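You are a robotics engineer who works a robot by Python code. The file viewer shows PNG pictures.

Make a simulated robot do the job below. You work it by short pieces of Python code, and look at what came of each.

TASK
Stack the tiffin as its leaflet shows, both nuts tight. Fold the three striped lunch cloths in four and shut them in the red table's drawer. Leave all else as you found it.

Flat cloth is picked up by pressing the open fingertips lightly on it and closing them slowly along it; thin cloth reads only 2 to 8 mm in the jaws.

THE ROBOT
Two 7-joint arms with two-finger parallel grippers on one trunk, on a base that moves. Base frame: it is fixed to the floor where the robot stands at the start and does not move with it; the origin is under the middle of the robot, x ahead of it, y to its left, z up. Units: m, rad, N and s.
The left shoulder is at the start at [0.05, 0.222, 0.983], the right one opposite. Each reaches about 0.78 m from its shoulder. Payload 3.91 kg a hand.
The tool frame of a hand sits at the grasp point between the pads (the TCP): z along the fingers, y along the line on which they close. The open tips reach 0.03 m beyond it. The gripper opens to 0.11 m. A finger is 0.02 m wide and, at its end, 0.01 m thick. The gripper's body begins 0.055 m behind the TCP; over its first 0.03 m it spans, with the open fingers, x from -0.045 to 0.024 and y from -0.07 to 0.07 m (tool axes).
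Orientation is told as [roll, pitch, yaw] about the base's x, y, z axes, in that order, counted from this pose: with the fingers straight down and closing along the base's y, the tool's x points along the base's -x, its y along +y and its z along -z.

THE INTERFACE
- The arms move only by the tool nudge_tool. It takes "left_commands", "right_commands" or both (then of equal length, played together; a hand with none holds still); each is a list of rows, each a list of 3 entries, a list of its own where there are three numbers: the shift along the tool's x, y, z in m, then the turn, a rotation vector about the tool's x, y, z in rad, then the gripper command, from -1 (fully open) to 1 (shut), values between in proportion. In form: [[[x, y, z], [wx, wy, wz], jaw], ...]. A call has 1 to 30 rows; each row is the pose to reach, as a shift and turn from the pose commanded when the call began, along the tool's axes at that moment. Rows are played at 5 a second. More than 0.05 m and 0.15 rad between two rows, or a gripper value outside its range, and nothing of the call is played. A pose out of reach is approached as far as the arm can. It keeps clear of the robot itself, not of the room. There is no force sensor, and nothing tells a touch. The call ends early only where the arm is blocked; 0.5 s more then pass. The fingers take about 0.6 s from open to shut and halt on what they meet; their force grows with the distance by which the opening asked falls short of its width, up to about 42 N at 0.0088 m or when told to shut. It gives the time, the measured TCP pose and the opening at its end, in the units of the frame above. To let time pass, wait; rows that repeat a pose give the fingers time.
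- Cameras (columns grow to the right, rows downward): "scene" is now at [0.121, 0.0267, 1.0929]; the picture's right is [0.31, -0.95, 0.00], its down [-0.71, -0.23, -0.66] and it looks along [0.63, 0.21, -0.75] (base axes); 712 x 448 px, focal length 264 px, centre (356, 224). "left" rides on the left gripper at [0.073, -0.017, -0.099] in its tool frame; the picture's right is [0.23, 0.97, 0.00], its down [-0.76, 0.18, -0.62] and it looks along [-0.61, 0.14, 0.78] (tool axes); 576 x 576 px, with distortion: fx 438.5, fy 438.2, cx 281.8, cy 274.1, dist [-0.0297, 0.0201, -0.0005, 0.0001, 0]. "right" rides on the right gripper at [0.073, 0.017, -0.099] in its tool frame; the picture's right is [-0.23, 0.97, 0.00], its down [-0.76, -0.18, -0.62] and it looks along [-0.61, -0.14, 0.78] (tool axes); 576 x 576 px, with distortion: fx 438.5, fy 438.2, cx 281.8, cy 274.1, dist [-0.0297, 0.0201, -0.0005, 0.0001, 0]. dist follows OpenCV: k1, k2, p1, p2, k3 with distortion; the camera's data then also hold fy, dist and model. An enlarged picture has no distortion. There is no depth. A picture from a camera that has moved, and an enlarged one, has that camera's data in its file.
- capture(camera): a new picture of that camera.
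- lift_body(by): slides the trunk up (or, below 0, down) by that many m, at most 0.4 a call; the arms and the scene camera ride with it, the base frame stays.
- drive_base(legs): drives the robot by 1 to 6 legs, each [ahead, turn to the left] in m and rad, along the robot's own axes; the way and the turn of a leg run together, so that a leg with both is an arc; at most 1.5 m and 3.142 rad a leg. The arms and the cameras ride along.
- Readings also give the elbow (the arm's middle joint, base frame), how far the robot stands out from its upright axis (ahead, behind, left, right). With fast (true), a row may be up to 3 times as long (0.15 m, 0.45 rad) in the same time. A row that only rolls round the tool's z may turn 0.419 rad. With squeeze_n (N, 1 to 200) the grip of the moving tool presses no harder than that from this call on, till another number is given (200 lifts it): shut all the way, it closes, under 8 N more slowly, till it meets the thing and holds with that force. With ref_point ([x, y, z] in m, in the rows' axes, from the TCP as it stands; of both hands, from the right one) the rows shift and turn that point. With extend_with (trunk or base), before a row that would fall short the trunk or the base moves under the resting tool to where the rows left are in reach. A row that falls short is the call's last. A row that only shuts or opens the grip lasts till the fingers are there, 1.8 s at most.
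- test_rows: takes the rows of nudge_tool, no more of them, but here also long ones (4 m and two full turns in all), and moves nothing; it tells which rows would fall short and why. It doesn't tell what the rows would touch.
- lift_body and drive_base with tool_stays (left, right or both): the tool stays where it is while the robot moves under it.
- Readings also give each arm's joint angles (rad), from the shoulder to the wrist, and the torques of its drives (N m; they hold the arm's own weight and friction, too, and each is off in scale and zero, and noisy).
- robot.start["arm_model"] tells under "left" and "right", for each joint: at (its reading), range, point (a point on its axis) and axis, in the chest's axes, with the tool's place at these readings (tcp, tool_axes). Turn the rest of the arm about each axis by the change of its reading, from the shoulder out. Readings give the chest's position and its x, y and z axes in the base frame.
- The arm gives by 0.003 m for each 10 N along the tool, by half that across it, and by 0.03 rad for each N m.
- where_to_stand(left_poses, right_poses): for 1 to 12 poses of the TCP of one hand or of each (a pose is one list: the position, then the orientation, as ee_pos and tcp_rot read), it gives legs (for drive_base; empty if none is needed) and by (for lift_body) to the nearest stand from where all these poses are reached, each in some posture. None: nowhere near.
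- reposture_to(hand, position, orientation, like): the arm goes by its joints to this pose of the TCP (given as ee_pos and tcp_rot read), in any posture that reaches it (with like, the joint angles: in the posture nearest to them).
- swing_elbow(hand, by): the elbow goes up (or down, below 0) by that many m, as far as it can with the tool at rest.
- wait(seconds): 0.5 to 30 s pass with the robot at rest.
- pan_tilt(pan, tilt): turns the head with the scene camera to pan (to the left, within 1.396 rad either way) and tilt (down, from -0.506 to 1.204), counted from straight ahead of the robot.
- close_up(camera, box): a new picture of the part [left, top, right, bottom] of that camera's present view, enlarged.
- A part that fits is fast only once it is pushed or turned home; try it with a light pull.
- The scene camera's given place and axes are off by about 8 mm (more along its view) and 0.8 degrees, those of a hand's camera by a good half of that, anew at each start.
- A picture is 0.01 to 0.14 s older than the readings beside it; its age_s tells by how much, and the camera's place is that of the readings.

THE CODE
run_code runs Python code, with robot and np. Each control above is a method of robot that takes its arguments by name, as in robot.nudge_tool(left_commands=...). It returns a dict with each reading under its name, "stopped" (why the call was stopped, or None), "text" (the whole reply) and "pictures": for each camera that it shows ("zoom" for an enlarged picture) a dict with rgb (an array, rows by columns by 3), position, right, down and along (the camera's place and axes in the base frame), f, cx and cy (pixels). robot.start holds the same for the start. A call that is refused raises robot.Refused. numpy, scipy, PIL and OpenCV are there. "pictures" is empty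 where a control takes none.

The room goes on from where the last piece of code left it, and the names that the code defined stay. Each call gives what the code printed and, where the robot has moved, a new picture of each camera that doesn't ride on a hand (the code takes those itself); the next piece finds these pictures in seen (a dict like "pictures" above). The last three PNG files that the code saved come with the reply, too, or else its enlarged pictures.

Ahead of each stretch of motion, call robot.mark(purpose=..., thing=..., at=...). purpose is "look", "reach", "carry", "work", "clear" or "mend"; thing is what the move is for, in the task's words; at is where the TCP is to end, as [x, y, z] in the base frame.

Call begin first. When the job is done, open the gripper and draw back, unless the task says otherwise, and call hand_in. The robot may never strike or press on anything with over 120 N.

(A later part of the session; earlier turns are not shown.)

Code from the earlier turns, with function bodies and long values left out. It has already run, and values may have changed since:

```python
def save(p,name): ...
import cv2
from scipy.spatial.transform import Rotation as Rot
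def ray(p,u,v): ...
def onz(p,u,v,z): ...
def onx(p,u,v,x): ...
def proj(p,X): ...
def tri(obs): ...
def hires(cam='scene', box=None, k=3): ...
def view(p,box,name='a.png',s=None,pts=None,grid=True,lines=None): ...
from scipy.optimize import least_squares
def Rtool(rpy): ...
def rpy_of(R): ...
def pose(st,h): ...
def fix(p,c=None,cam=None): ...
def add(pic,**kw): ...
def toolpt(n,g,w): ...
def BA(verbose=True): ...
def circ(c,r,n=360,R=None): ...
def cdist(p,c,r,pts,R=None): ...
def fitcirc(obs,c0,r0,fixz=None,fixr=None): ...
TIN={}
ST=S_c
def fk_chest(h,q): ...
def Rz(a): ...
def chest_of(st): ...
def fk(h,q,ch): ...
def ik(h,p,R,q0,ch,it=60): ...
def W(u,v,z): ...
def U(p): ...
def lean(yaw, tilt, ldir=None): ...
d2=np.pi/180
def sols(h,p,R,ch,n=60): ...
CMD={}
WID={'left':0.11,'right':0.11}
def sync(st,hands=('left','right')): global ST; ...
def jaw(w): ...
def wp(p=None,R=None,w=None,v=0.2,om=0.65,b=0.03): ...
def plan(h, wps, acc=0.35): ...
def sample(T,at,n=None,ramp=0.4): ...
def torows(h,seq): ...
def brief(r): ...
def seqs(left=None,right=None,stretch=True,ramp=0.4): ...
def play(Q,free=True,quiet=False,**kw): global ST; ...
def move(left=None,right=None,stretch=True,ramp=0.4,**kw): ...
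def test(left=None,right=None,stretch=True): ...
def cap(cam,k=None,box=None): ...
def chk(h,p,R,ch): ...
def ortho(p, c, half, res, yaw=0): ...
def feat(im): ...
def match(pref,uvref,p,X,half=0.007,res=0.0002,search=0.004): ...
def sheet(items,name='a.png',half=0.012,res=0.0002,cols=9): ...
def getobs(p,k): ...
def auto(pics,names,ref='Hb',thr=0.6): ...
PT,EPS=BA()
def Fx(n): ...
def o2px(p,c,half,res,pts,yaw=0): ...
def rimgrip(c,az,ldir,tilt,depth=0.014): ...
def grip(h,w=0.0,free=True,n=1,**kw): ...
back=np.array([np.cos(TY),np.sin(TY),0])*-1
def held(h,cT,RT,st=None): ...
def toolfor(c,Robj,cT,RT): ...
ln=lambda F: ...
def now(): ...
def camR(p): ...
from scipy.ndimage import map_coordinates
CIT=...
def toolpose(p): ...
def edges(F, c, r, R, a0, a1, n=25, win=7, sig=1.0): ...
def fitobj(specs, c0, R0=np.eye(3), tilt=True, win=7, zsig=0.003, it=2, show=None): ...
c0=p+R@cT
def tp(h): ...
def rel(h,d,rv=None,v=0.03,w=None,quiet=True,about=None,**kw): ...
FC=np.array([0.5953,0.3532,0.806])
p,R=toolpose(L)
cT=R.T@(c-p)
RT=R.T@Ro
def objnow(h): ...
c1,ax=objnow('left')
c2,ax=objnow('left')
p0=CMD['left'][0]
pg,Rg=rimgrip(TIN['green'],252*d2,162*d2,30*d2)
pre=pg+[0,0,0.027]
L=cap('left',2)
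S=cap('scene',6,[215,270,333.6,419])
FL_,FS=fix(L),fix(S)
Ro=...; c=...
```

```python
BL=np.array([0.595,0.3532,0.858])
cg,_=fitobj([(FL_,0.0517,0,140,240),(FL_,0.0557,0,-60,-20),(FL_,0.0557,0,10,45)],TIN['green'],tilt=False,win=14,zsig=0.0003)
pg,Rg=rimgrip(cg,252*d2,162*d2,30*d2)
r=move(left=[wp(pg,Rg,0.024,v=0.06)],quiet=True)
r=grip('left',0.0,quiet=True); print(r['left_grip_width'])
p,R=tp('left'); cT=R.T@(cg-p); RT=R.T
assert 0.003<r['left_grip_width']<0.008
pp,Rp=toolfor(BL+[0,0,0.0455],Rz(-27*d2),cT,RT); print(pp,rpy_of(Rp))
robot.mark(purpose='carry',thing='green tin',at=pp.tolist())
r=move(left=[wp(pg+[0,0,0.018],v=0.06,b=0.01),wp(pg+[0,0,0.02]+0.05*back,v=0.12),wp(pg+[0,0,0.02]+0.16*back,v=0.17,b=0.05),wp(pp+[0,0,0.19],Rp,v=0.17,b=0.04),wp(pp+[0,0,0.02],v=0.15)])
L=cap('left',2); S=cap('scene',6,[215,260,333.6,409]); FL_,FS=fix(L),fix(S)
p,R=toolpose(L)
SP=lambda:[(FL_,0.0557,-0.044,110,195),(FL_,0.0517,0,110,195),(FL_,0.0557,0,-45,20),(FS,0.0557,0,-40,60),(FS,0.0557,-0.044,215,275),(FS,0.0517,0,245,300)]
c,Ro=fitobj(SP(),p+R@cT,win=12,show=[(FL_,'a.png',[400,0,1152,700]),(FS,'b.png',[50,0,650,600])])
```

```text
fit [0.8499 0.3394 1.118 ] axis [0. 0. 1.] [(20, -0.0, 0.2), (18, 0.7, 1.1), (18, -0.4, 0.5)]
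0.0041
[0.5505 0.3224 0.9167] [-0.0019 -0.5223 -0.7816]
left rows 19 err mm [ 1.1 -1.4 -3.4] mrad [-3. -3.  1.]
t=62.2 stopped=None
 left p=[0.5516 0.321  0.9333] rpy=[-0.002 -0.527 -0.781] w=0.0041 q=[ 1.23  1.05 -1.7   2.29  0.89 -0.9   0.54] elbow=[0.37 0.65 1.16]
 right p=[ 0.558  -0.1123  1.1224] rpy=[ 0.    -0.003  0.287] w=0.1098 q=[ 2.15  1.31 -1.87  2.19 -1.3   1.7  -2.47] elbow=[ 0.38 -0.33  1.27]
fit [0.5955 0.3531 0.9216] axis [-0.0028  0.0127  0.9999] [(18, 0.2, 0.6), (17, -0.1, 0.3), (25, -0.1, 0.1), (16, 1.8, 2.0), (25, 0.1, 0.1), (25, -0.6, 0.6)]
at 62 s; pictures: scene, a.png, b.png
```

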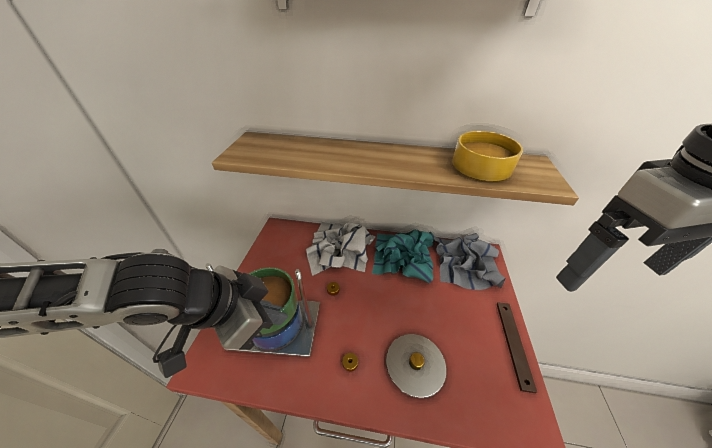

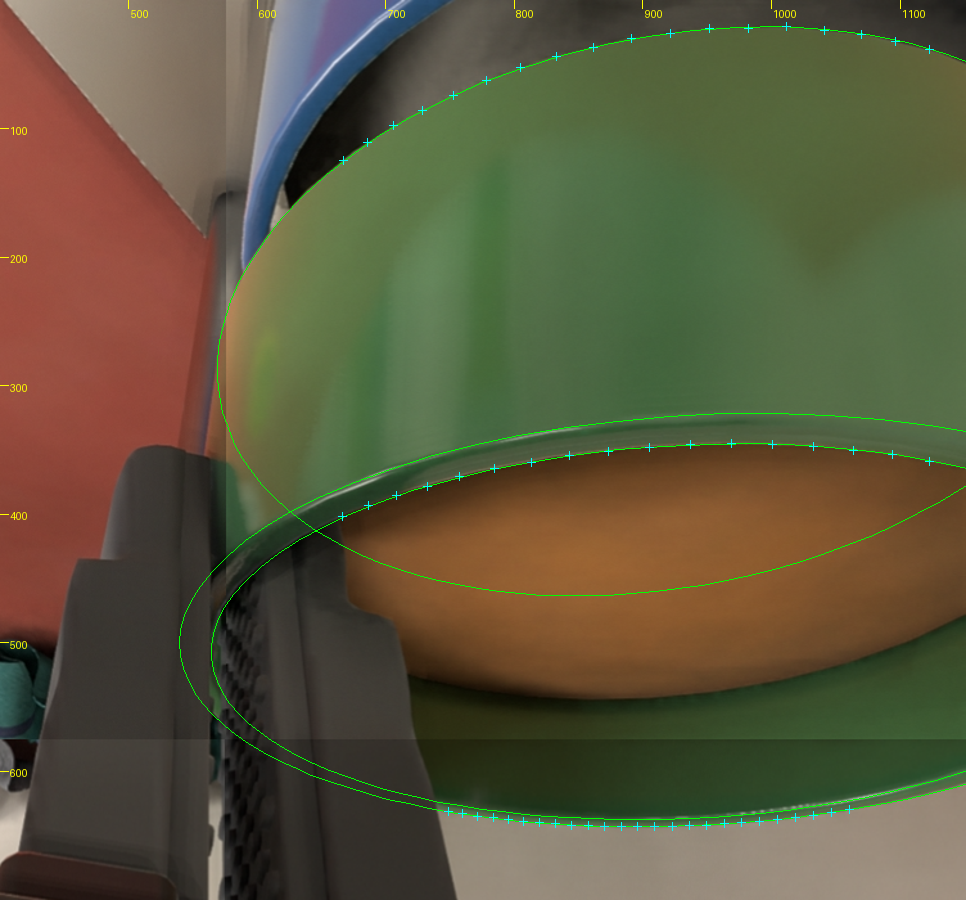

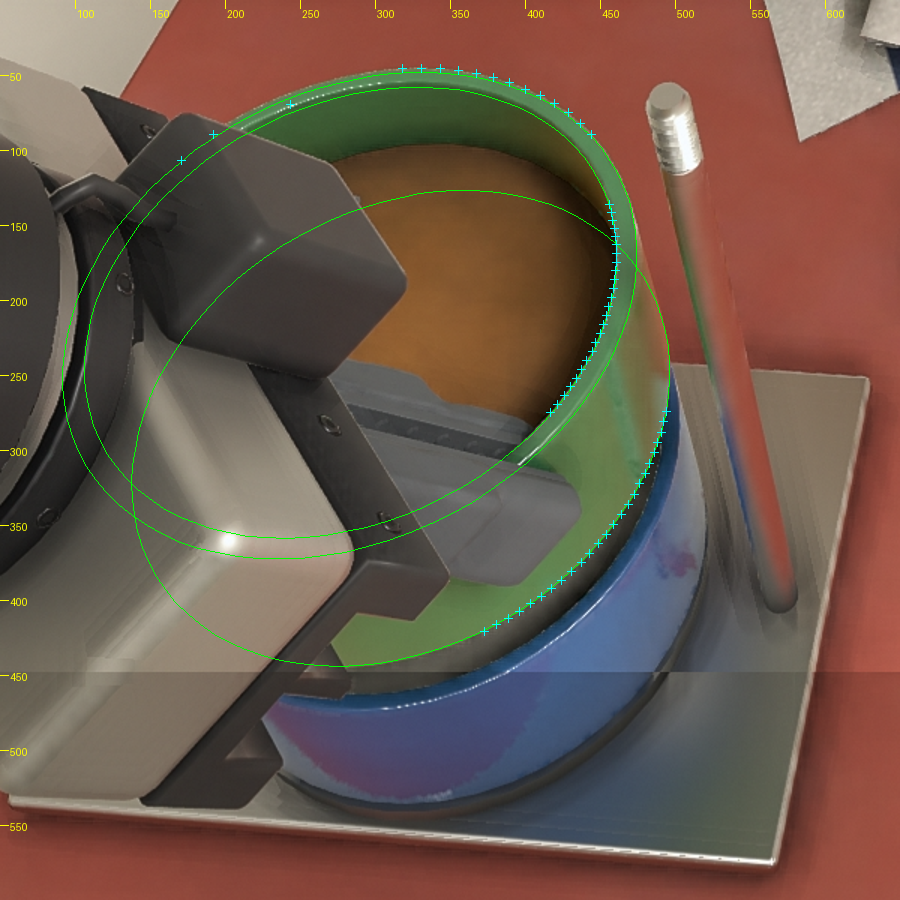

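```python
p,R=toolpose(L); cT=R.T@(c-p); RT=R.T@Ro
rel('left',[BL[0]-c[0],BL[1]-c[1],0.9015-c[2]],rv=[0.008,0,0],about=c,v=0.025)
c2,ax=objnow('left'); print(c2,ax); print(brief(ST),ST['left_joint torques'])
L=cap('left',2); S=cap('scene',6,[215,260,333.6,409]); FL_,FS=fix(L),fix(S)
c,Ro=fitobj(SP(),c2,win=8,show=[(FS,'b.png',[50,0,650,600])])
save(S,'a.png')
```

```text
[0.5937 0.3542 0.9021] [-0.0063  0.0034  1.    ]
t=63.7 stopped=None
 left p=[0.5517 0.322  0.9142] rpy=[ 0.009 -0.525 -0.789] w=0.0041 q=[ 1.18  1.03 -1.72  2.25  0.82 -0.87  0.55] elbow=[0.37 0.64 1.15]
 right p=[ 0.5579 -0.1124  1.1225] rpy=[ 0.    -0.003  0.287] w=0.1098 q=[ 2.15  1.31 -1.87  2.19 -1.3   1.7  -2.47] elbow=[ 0.38 -0.33  1.27] [7.75, 3.92, 5.07, 2.26, -0.25, 0.5, -0.05]
fit [0.5944 0.354  0.9013] axis [-0.0021 -0.0003  1.    ] [(18, 0.5, 0.7), (17, 0.1, 0.2), (11, -0.0, 0.2), (1, -2.3, 2.3), (25, -0.8, 0.9), (25, 0.2, 1.1)]
at 64 s; pictures: scene, b.png, a.png
```

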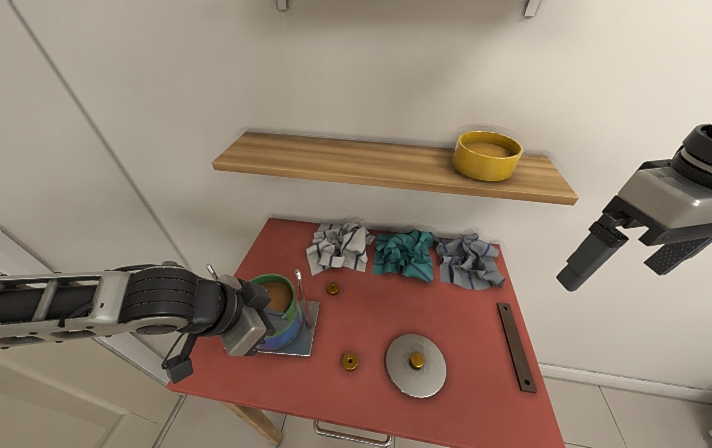

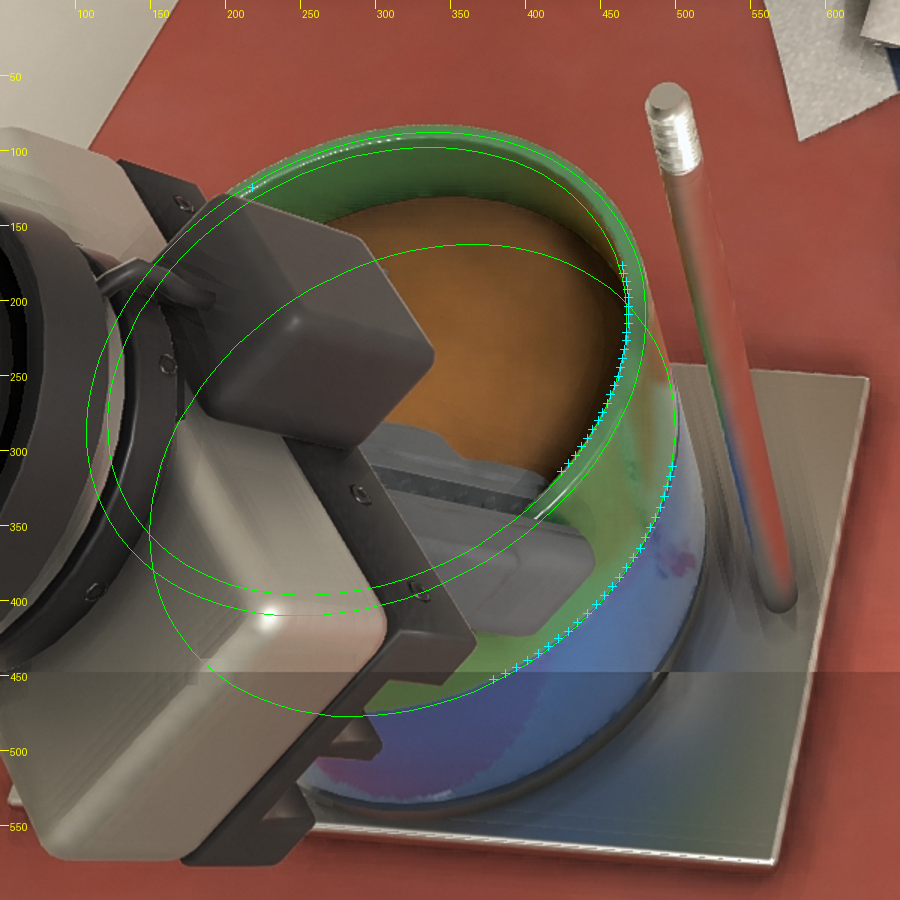

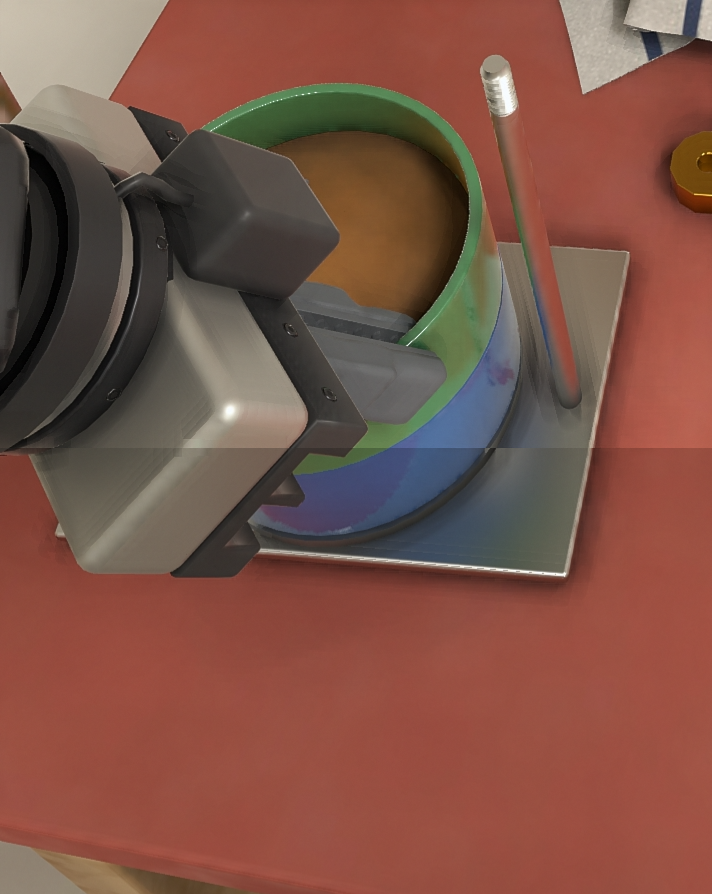

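```python
c,Ro=fitobj(SP(),c2+[0.001,0,0.001],Rot.from_rotvec([0,-0.02,0]).as_matrix(),win=10,it=3,show=[(FL_,'a.png',[400,0,1152,700]),(FS,'b.png',[50,0,650,600])])
c_,Ro_=fitobj([(FS,0.0557,0,-40,50),(FS,0.0517,0,245,320)],c,Ro,win=6,it=3,zsig=0.001)
```

```text
fit [0.5962 0.3541 0.9007] axis [-0.0159 -0.0027  0.9999] [(10, 0.0, 1.6), (17, -0.0, 0.4), (24, -0.1, 0.6), (24, 0.8, 0.8), (25, 1.2, 1.2), (25, -0.5, 0.5)]
fit [0.5966 0.3543 0.9009] axis [-0.0123 -0.0104  0.9999] [(25, 0.0, 0.2), (25, 0.0, 0.2)]
at 64 s; pictures: a.png, b.png
```

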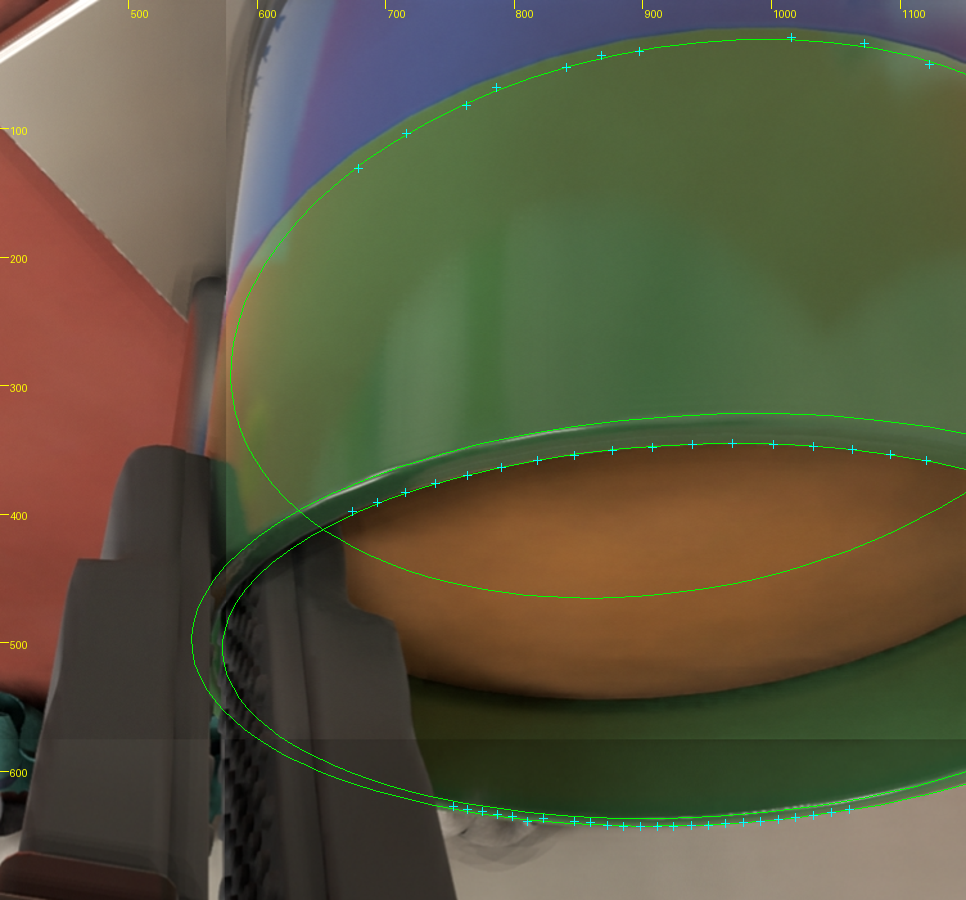

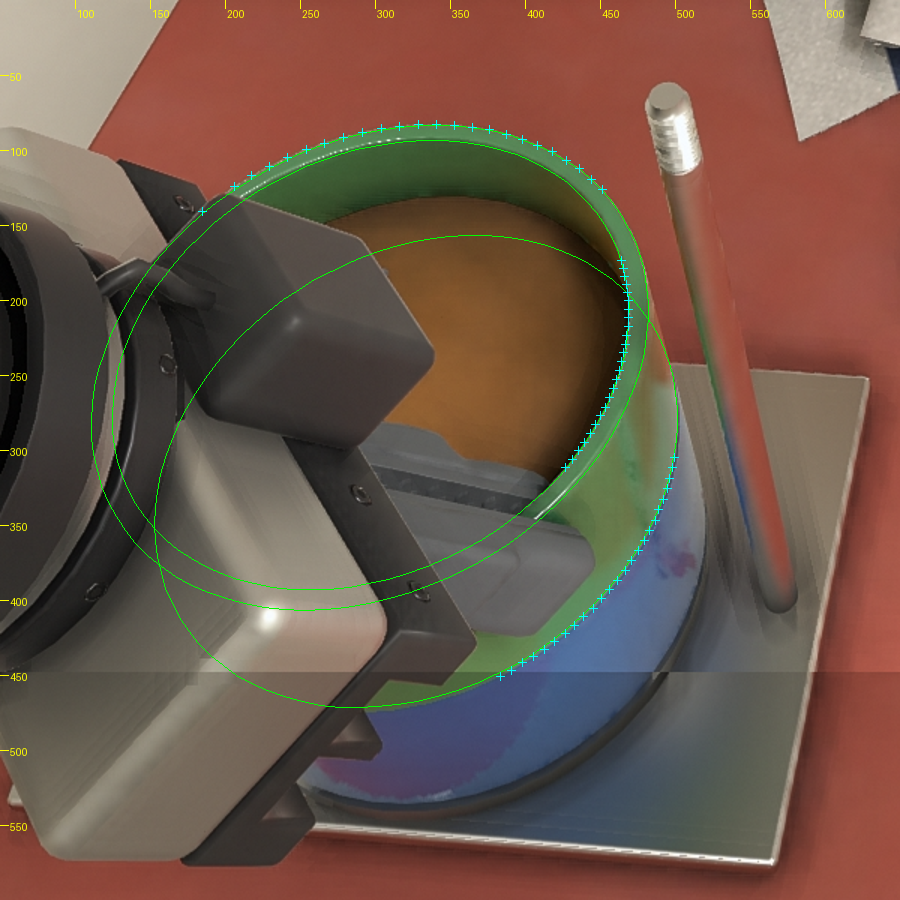

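```python
p0=CMD['left'][0]
LW=np.array([0.47,0.58,1.02])
robot.mark(purpose='clear',thing='green tin',at=LW.tolist())
r=grip('left',0.028,quiet=True)
pg,Rg=rimgrip(TIN['yellow']-[0,0,0.001],112*d2,202*d2,30*d2); pre=pg+[0,0,0.027]
robot.mark(purpose='reach',thing='yellow tin',at=pg.tolist())
pl_=[wp(p0+[0,0,0.04],v=0.1,b=0.015),wp(p0+[-0.07,0.02,0.12],v=0.18,b=0.05),wp(LW,lean(-0.6,0.1),0.05)]
pr_=[wp(pre+0.13*back+[0,0,0.005],Rg,0.032,b=0.06),wp(pre,v=0.15)]
test(pl_,pr_)
r=move(left=pl_,right=pr_)
Rr=cap('right',2); S=cap('scene',6,[215,250,333.6,399]); FR_,FS=fix(Rr),fix(S)
c,Ro=fitobj([(FS,0.0557,0,-40,60),(FS,0.0557,0,100,130),(FS,0.0517,0,140,300)],[FC[0],FC[1],0.9025],win=7,zsig=0.001,show=[(FS,'b.png',[0,0,650,700])]); GR=c
view(Rr,[0,0,1152,850],'a.png',lines=[proj(FR_,circ(TIN['yellow'],0.0557,60)).tolist()])
```

```text
rows 13 left hand would fall short: row 5, 6, 7, 8 (row 5: joint 4 at its end (1 is at the shoulder); short by 0.011 m and 0.0 rad; another posture of the arm reaches the last pose; with extend_with the robot looks for a place from which the rows are in reach)
left rows 13 err mm [  41.7 -250.5  -21.2] mrad [-265. -334. -179.]
right rows 13 err mm [-162.3  -28.4   -5.4] mrad [-50. 138. -28.]
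t=66.0 stopped=None
 left p=[0.5117 0.3295 0.9988] rpy=[ 0.01  -0.526 -0.785] w=0.0283 q=[ 1.33  1.19 -1.61  2.51  1.03 -1.03  0.55] elbow=[0.34 0.66 1.19]
 right p=[ 0.6359 -0.0214  1.1524] rpy=[ 0.004 -0.377  0.354] w=0.0538 q=[ 2.12  1.07 -1.81  2.14 -1.49  1.37 -2.35] elbow=[ 0.43 -0.3   1.3 ]
fit [0.5936 0.3528 0.9043] axis [0.0035 0.0674 0.9977] [(21, 0.2, 0.9), (19, 0.0, 1.8), (21, 0.1, 0.9)]
at 66 s; pictures: scene, b.png, a.png
```

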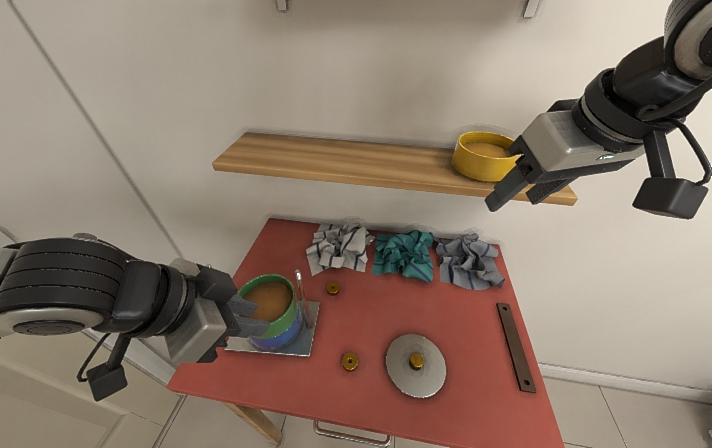

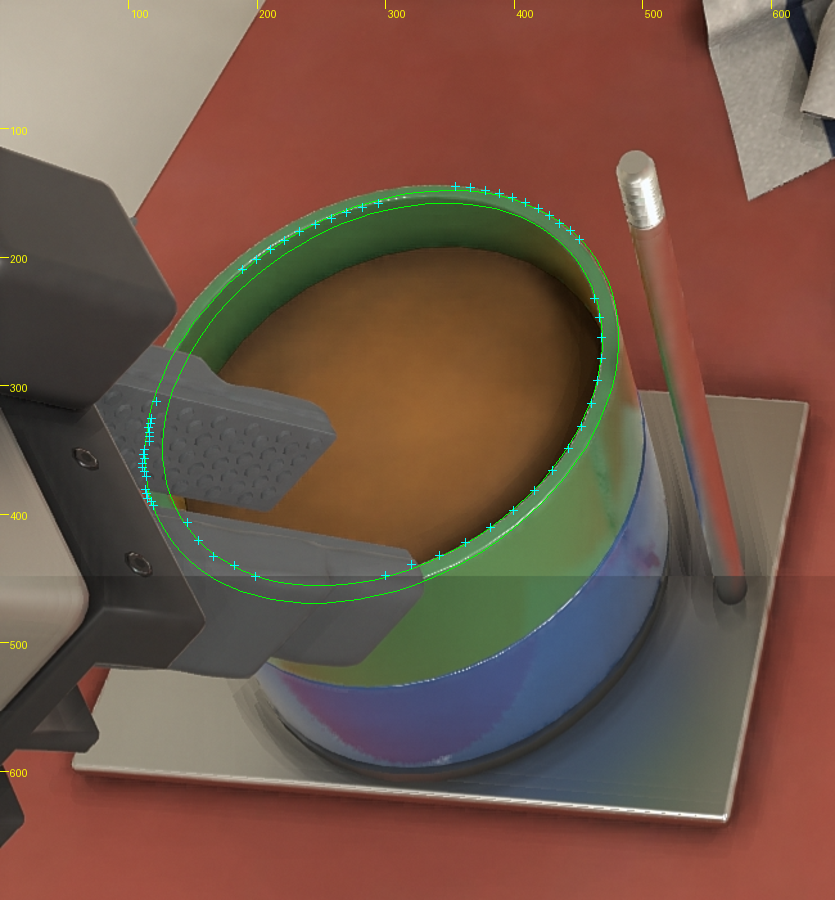

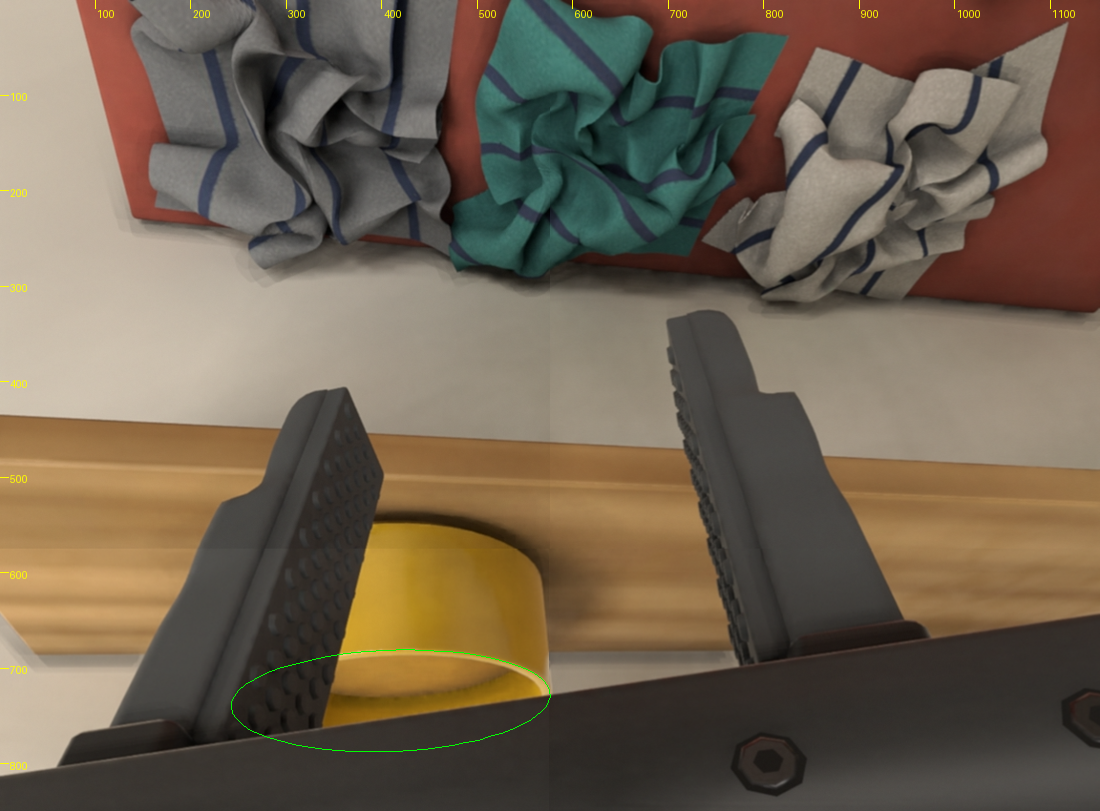

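```python
WID['left']=0.028; WID['right']=0.054
def oktest(Q):
    n=len(next(iter(Q.values()))); idx=np.unique(np.round(np.linspace(0,n-1,min(n,30))).astype(int))
    r=robot.test_rows(**{h+'_commands':torows(h,[Q[h][i] for i in idx]) for h in Q})
    return r['text']
def move(left=None,right=None,stretch=True,ramp=0.4,check=True,**kw):
    Q=seqs(left,right,stretch,ramp)
    if check:
        t=oktest(Q)
        if 'short' in t: raise RuntimeError(t)
    return play(Q,**kw)
LW=np.array([0.49,0.58,1.02])
pl_=[wp([0.515,0.43,1.02],lean(-0.7,0.2),b=0.05),wp(LW,lean(-0.6,0.0),0.05)]
pr_=[wp(pre+0.10*back+[0,0,0.004],Rg,0.032,b=0.04),wp(pre,v=0.15)]
r=move(left=pl_,right=pr_)
Rr=cap('right',2); S=cap('scene',6,[215,250,333.6,399]); FR_,FS=fix(Rr),fix(S)
c,Ro=fitobj([(FS,0.0557,0,-40,60),(FS,0.0557,0,100,130),(FS,0.0517,0,140,300)],[FC[0]+0.001,FC[1],0.9025],win=7,zsig=0.001,show=[(FS,'b.png',[0,0,650,700])]); GR=c
view(Rr,[0,0,1152,850],'a.png',lines=[proj(FR_,circ(TIN['yellow'],0.0557,60)).tolist()])
```

```text
left rows 9 err mm [ 2.2  3.7 -1.3] mrad [-4.  4. -3.]
right rows 9 err mm [ 0.9 -1.  -0.5] mrad [2. 0. 1.]
t=68.2 stopped=None
 left p=[0.4922 0.5837 1.0187] rpy=[-0.006  0.001 -0.603] w=0.0490 q=[ 1.43  1.59 -1.48  2.09  1.55 -1.53 -0.19] elbow=[0.22 0.68 1.23]
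 right p=[0.7991 0.006  1.1573] rpy=[ 0.002 -0.524  0.384] w=0.0316 q=[ 1.94  0.75 -1.79  1.52 -1.54  1.15 -2.65] elbow=[ 0.5  -0.23  1.3 ]
fit [0.5952 0.3536 0.9039] axis [-0.0028 -0.0016  1.    ] [(25, -0.0, 0.2), (25, 0.1, 0.3), (25, 0.1, 0.1)]
at 68 s; pictures: scene, b.png, a.png
```

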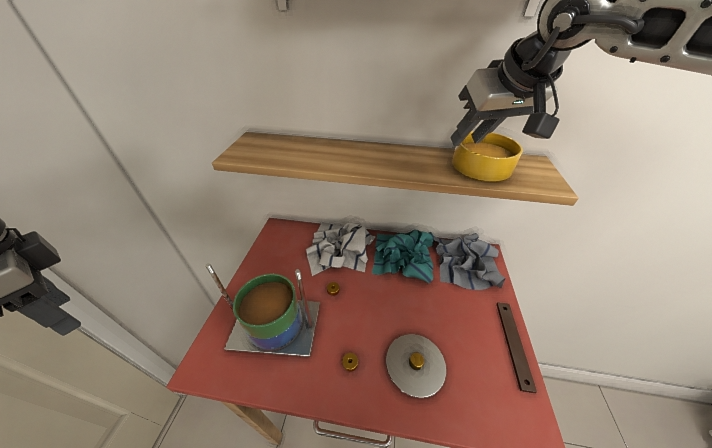

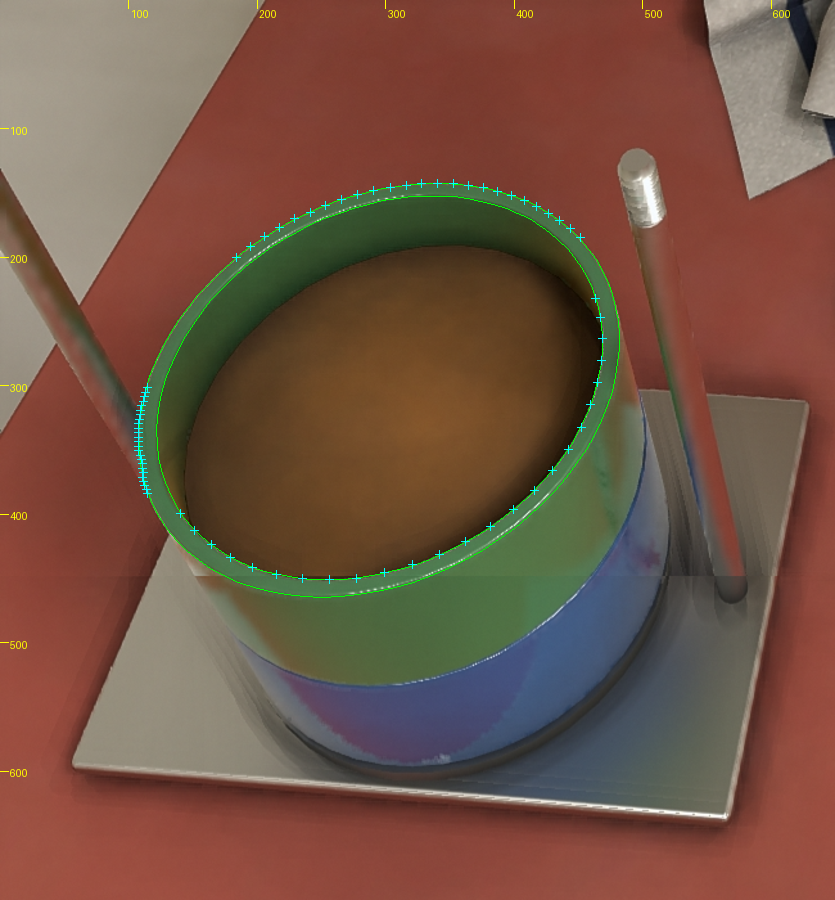

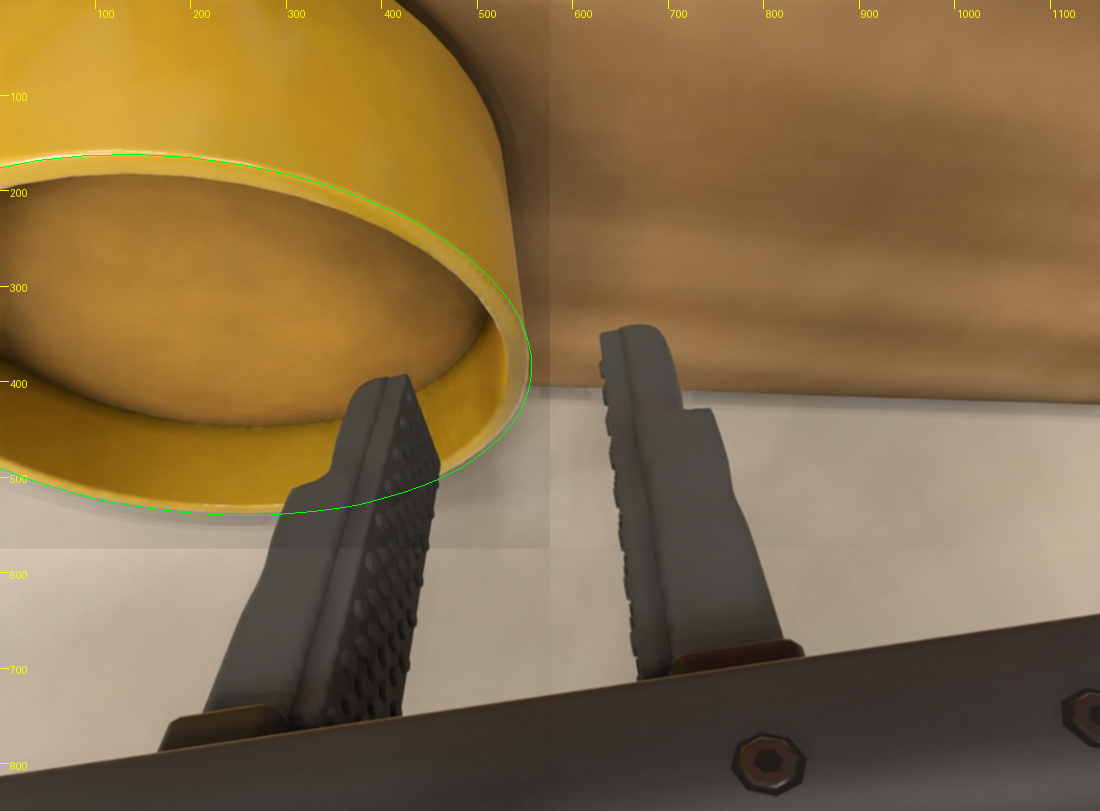

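```python
r=move(right=[wp(pg,Rg,0.024,v=0.06)],quiet=True)
r=grip('right',0.0,quiet=True,squeeze_n=200); print(r['right_grip_width'])
p,R=tp('right'); cT=R.T@(TIN['yellow']-[0,0,0.001]-p); RT=R.T
assert 0.003<r['right_grip_width']<0.008
GR=np.array([0.5953,0.3535,0.9033])
pp,Rp=toolfor(GR+[0,0,0.045],Rz(23*d2),cT,RT); print(pp,rpy_of(Rp))
robot.mark(purpose='carry',thing='yellow tin',at=pp.tolist())
r=move(right=[wp(pg+[0,0,0.018],v=0.06,b=0.01),wp(pg+[0,0,0.02]+0.05*back,v=0.12),wp(pg+[0,0.03,0.02]+0.17*back,v=0.17,b=0.06),wp(pp+[0,0,0.145],Rp,v=0.18,b=0.04),wp(pp+[0,0,0.02],v=0.12)])
Rr=cap('right',2); L=cap('left',2); S=cap('scene',6,[200,235,318.6,384]); FR_,FS,FL_=fix(Rr),fix(S),fix(L)
p,R=toolpose(Rr); c=p+R@cT; print(c)
ln=lambda F:[proj(F,circ(c,0.0557,60)).tolist(),proj(F,circ(c-[0,0,0.044],0.0557,60)).tolist(),proj(F,circ(GR,0.0557,60)).tolist()]
view(Rr,[0,0,1152,850],'a.png',lines=ln(FR_));view(S,[0,0,712,894],'b.png',lines=ln(FS));view(L,[0,0,1152,850],'c.png',lines=ln(FL_))
```

```text
0.0049
[0.5504 0.3841 0.9602] [-0.0002 -0.5228  0.7888]
right rows 25 err mm [ 1.2  1.7 -1.6] mrad [ 2.  2. -7.]
t=75.5 stopped=None
 left p=[0.4925 0.5834 1.0183] rpy=[-0.004  0.001 -0.6  ] w=0.0490 q=[ 1.43  1.59 -1.48  2.09  1.55 -1.52 -0.18] elbow=[0.22 0.68 1.22]
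 right p=[0.5516 0.3858 0.9786] rpy=[ 0.003 -0.523  0.78 ] w=0.0049 q=[ 1.7  -0.26 -1.94  1.58 -2.    0.99 -1.78] elbow=[0.54 0.06 1.25]
[0.5957 0.3555 0.9666]
at 76 s; pictures: scene, a.png, b.png, c.png
```

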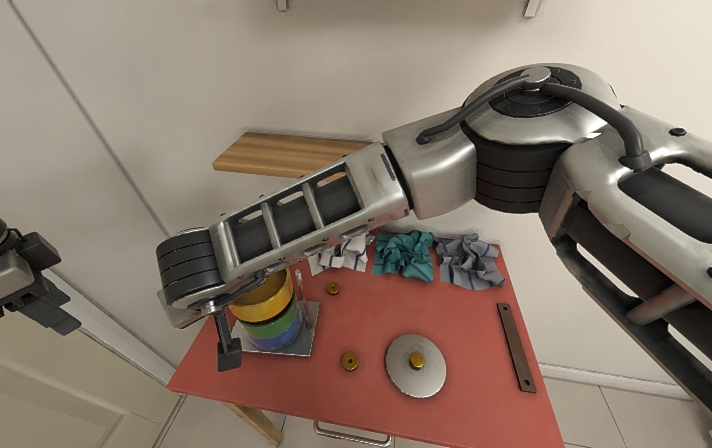

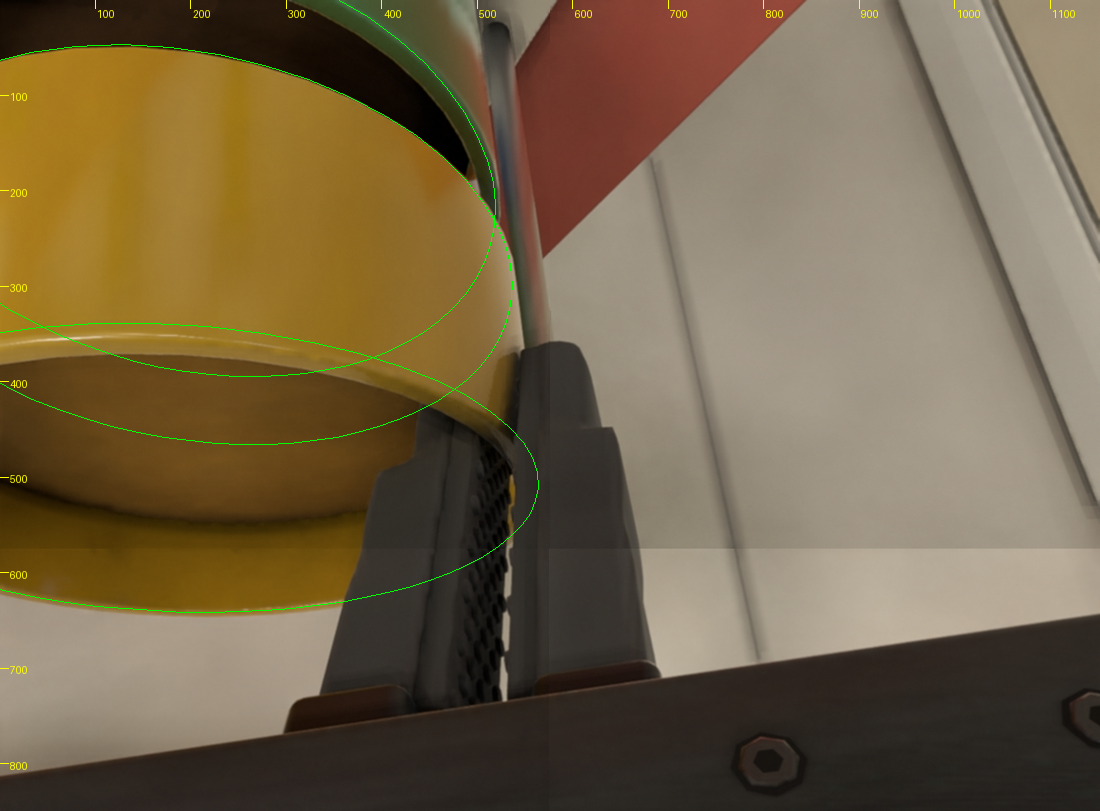

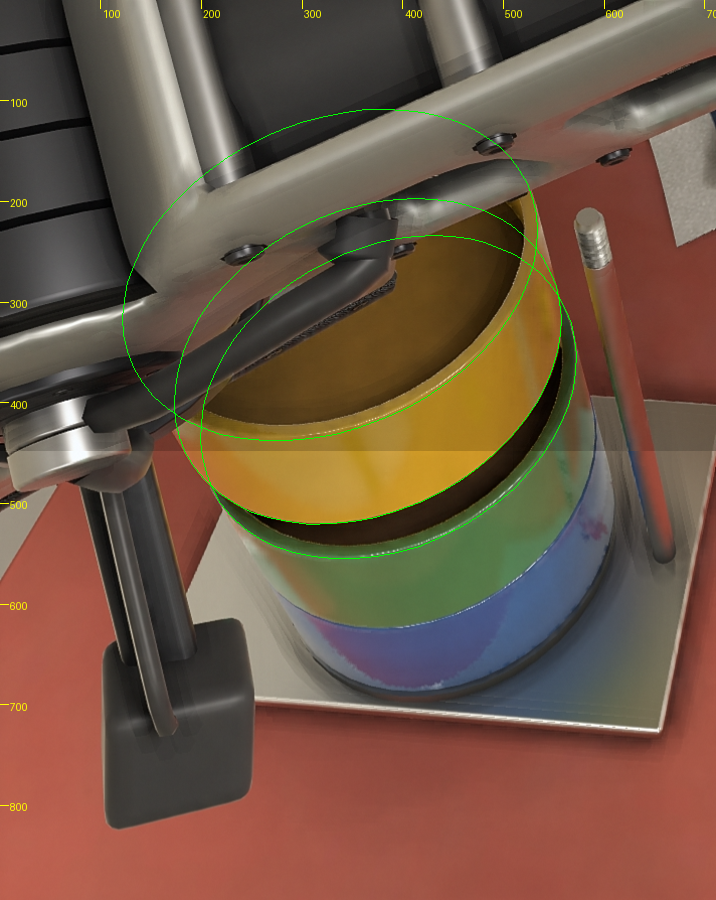

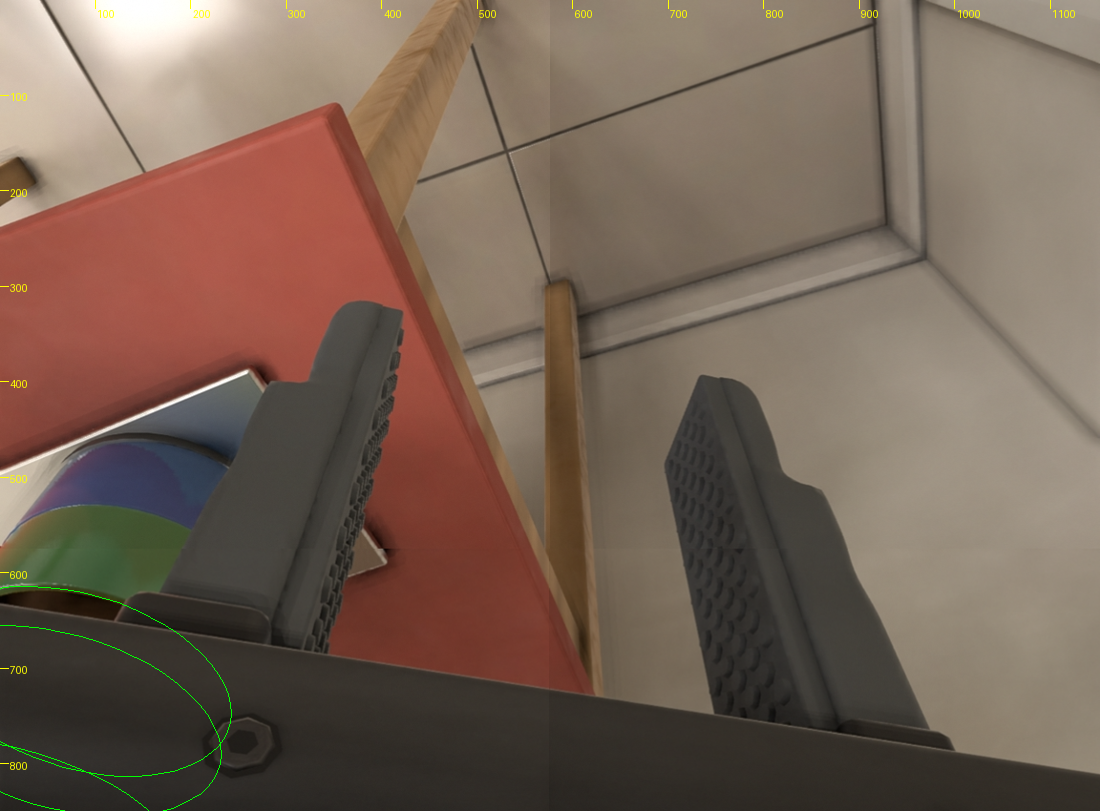

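```python
SP=lambda:[(FR_,0.0557,-0.044,165,250),(FR_,0.0517,0,165,250),(FR_,0.0557,0,-20,40),(FS,0.0557,-0.044,165,285),(FS,0.0517,0,175,310)]
c,Ro=fitobj(SP(),c,win=10,it=3,show=[(FR_,'a.png',[0,0,700,700]),(FS,'b.png',[100,100,712,750])])
g1,_=fitobj([(FS,0.0517,0,190,285)],GR,tilt=False,zsig=0.00005,win=4)
g2,_=fitobj([(FS,0.0517,0,190,285),(FR_,0.0517,0,140,172)],GR,tilt=False,zsig=0.00005,win=6)
```

```text
fit [0.5959 0.3554 0.9666] axis [-0.0206 -0.0011  0.9998] [(17, -0.8, 1.0), (15, 0.5, 0.8), (25, -0.0, 0.3), (25, 0.9, 0.9), (19, -1.0, 1.1)]
fit [0.5954 0.3538 0.9033] axis [0. 0. 1.] [(25, -0.0, 0.2)]
fit [0.595  0.3541 0.9033] axis [0. 0. 1.] [(24, -0.0, 0.6), (25, 0.2, 0.3)]
at 76 s; pictures: a.png, b.png
```

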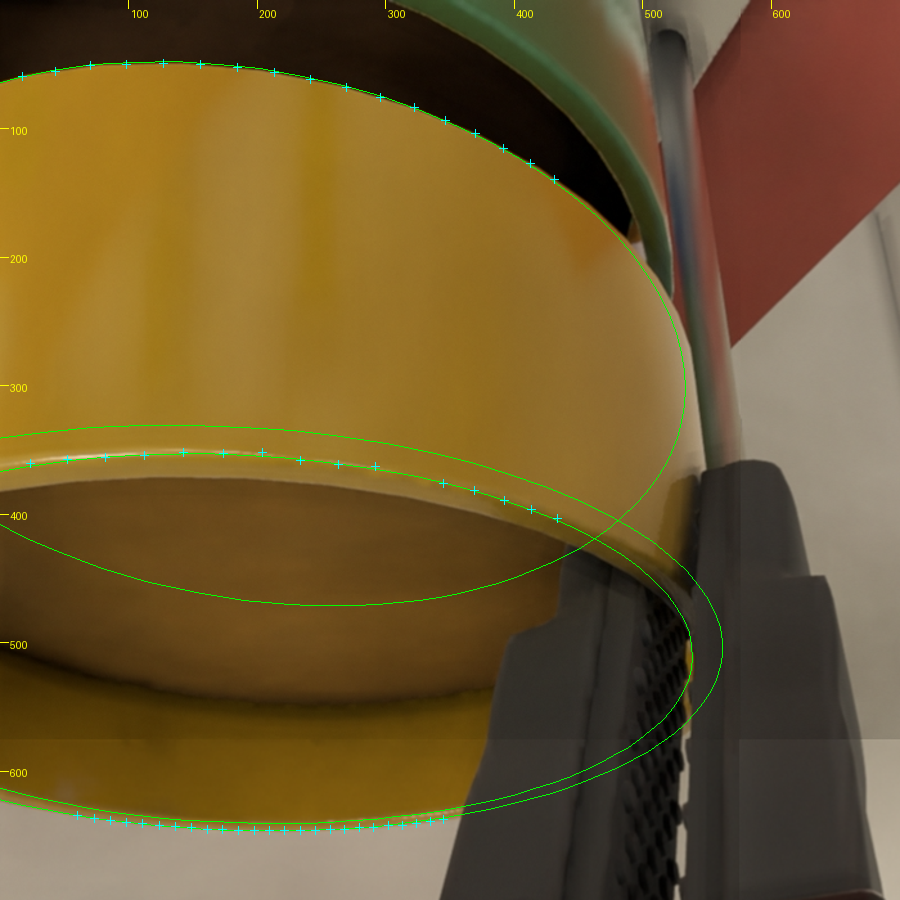

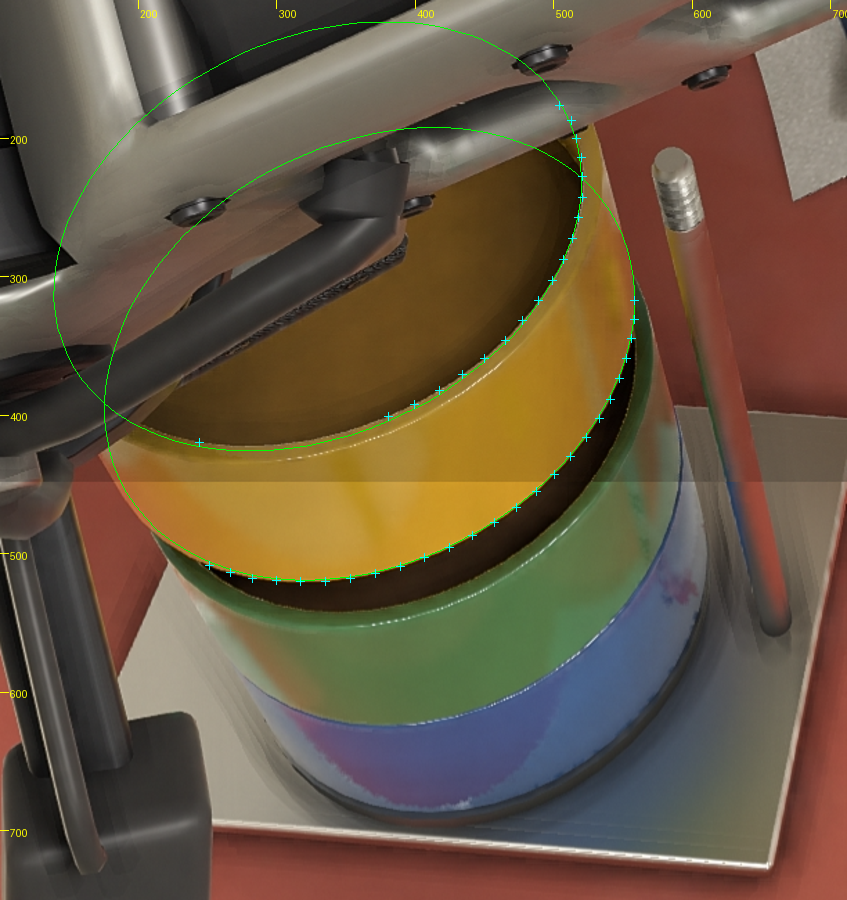

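```python
SP=lambda:[(FR_,0.0557,-0.045,165,250),(FR_,0.0517,0,165,250),(FR_,0.0557,0,-20,40),(FS,0.0557,-0.045,165,285),(FS,0.0517,0,175,300)]
c,Ro=fitobj(SP(),[0.5965,0.3555,0.9680],Rot.from_rotvec([0,0.005,0]).as_matrix(),win=9,it=3,show=[(FR_,'a.png',[0,0,700,700]),(FS,'b.png',[100,100,712,750])])
print('foot centre',c-0.05*Ro[:,2])
```

```text
fit [0.5957 0.3551 0.9679] axis [ 0.0038 -0.0021  1.    ] [(17, -0.6, 1.0), (16, -0.3, 0.7), (25, -0.0, 0.2), (25, 0.0, 0.2), (25, 0.8, 0.8)]
foot centre [0.5955 0.3552 0.9179]
at 76 s; pictures: a.png, b.png
```

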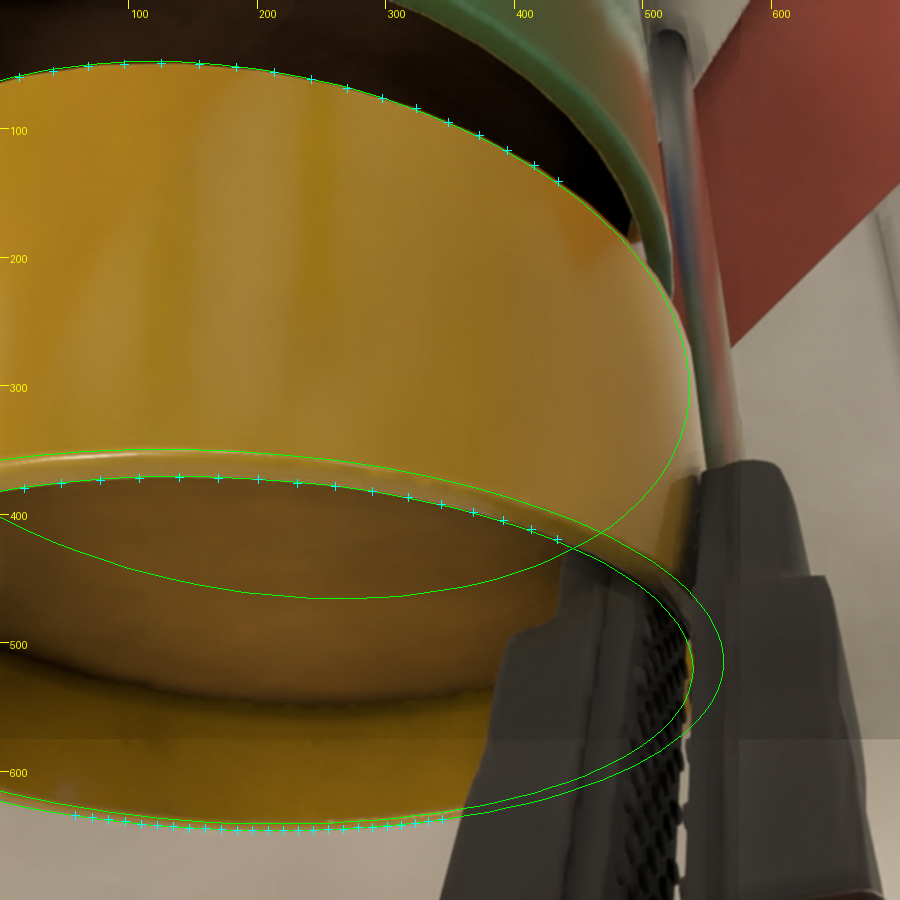

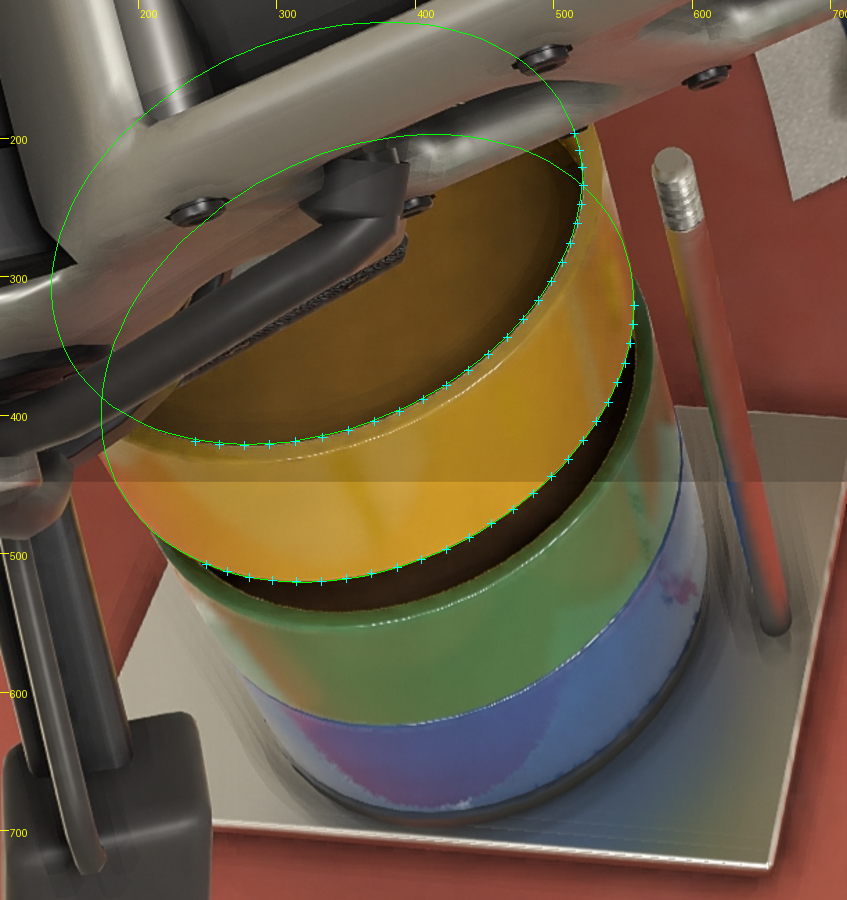

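```python
p,R=toolpose(Rr); cT=R.T@(c-p); RT=R.T@Ro
p0,R0_=CMD['right']
r=move(right=[wp(p0+[-0.0002,-0.0013,-0.008],v=0.03,b=0.003),wp(p0+[-0.0002,-0.0013,0.9478-c[2]],v=0.02)],free=False,ramp=0.2)
c2,ax=objnow('right'); print(c2,ax)
S=cap('scene',6,[200,235,318.6,384]); FS=fix(S)
c,Ro=fitobj([(FS,0.0517,0,175,300),(FS,0.0557,-0.045,190,280)],c2,win=6,it=3,zsig=0.001)
save(S,'a.png')
```

```text
right rows 6 err mm [ 0.  -0.1  1.1] mrad [-3. -6.  1.]
t=76.9 stopped=None
 left p=[0.4926 0.5833 1.0183] rpy=[-0.004  0.001 -0.6  ] w=0.0490 q=[ 1.43  1.59 -1.48  2.09  1.55 -1.52 -0.18] elbow=[0.22 0.68 1.22]
 right p=[0.5514 0.3844 0.9596] rpy=[-0.004 -0.525  0.785] w=0.0049 q=[ 1.66 -0.27 -1.98  1.57 -2.04  0.97 -1.76] elbow=[0.55 0.06 1.24]
[0.5967 0.3535 0.9481] [-0.0029  0.0021  1.    ]
fit [0.5957 0.3535 0.9482] axis [-0.008   0.0002  1.    ] [(24, 0.0, 0.2), (25, 0.0, 0.0)]
at 77 s; pictures: scene, a.png
```

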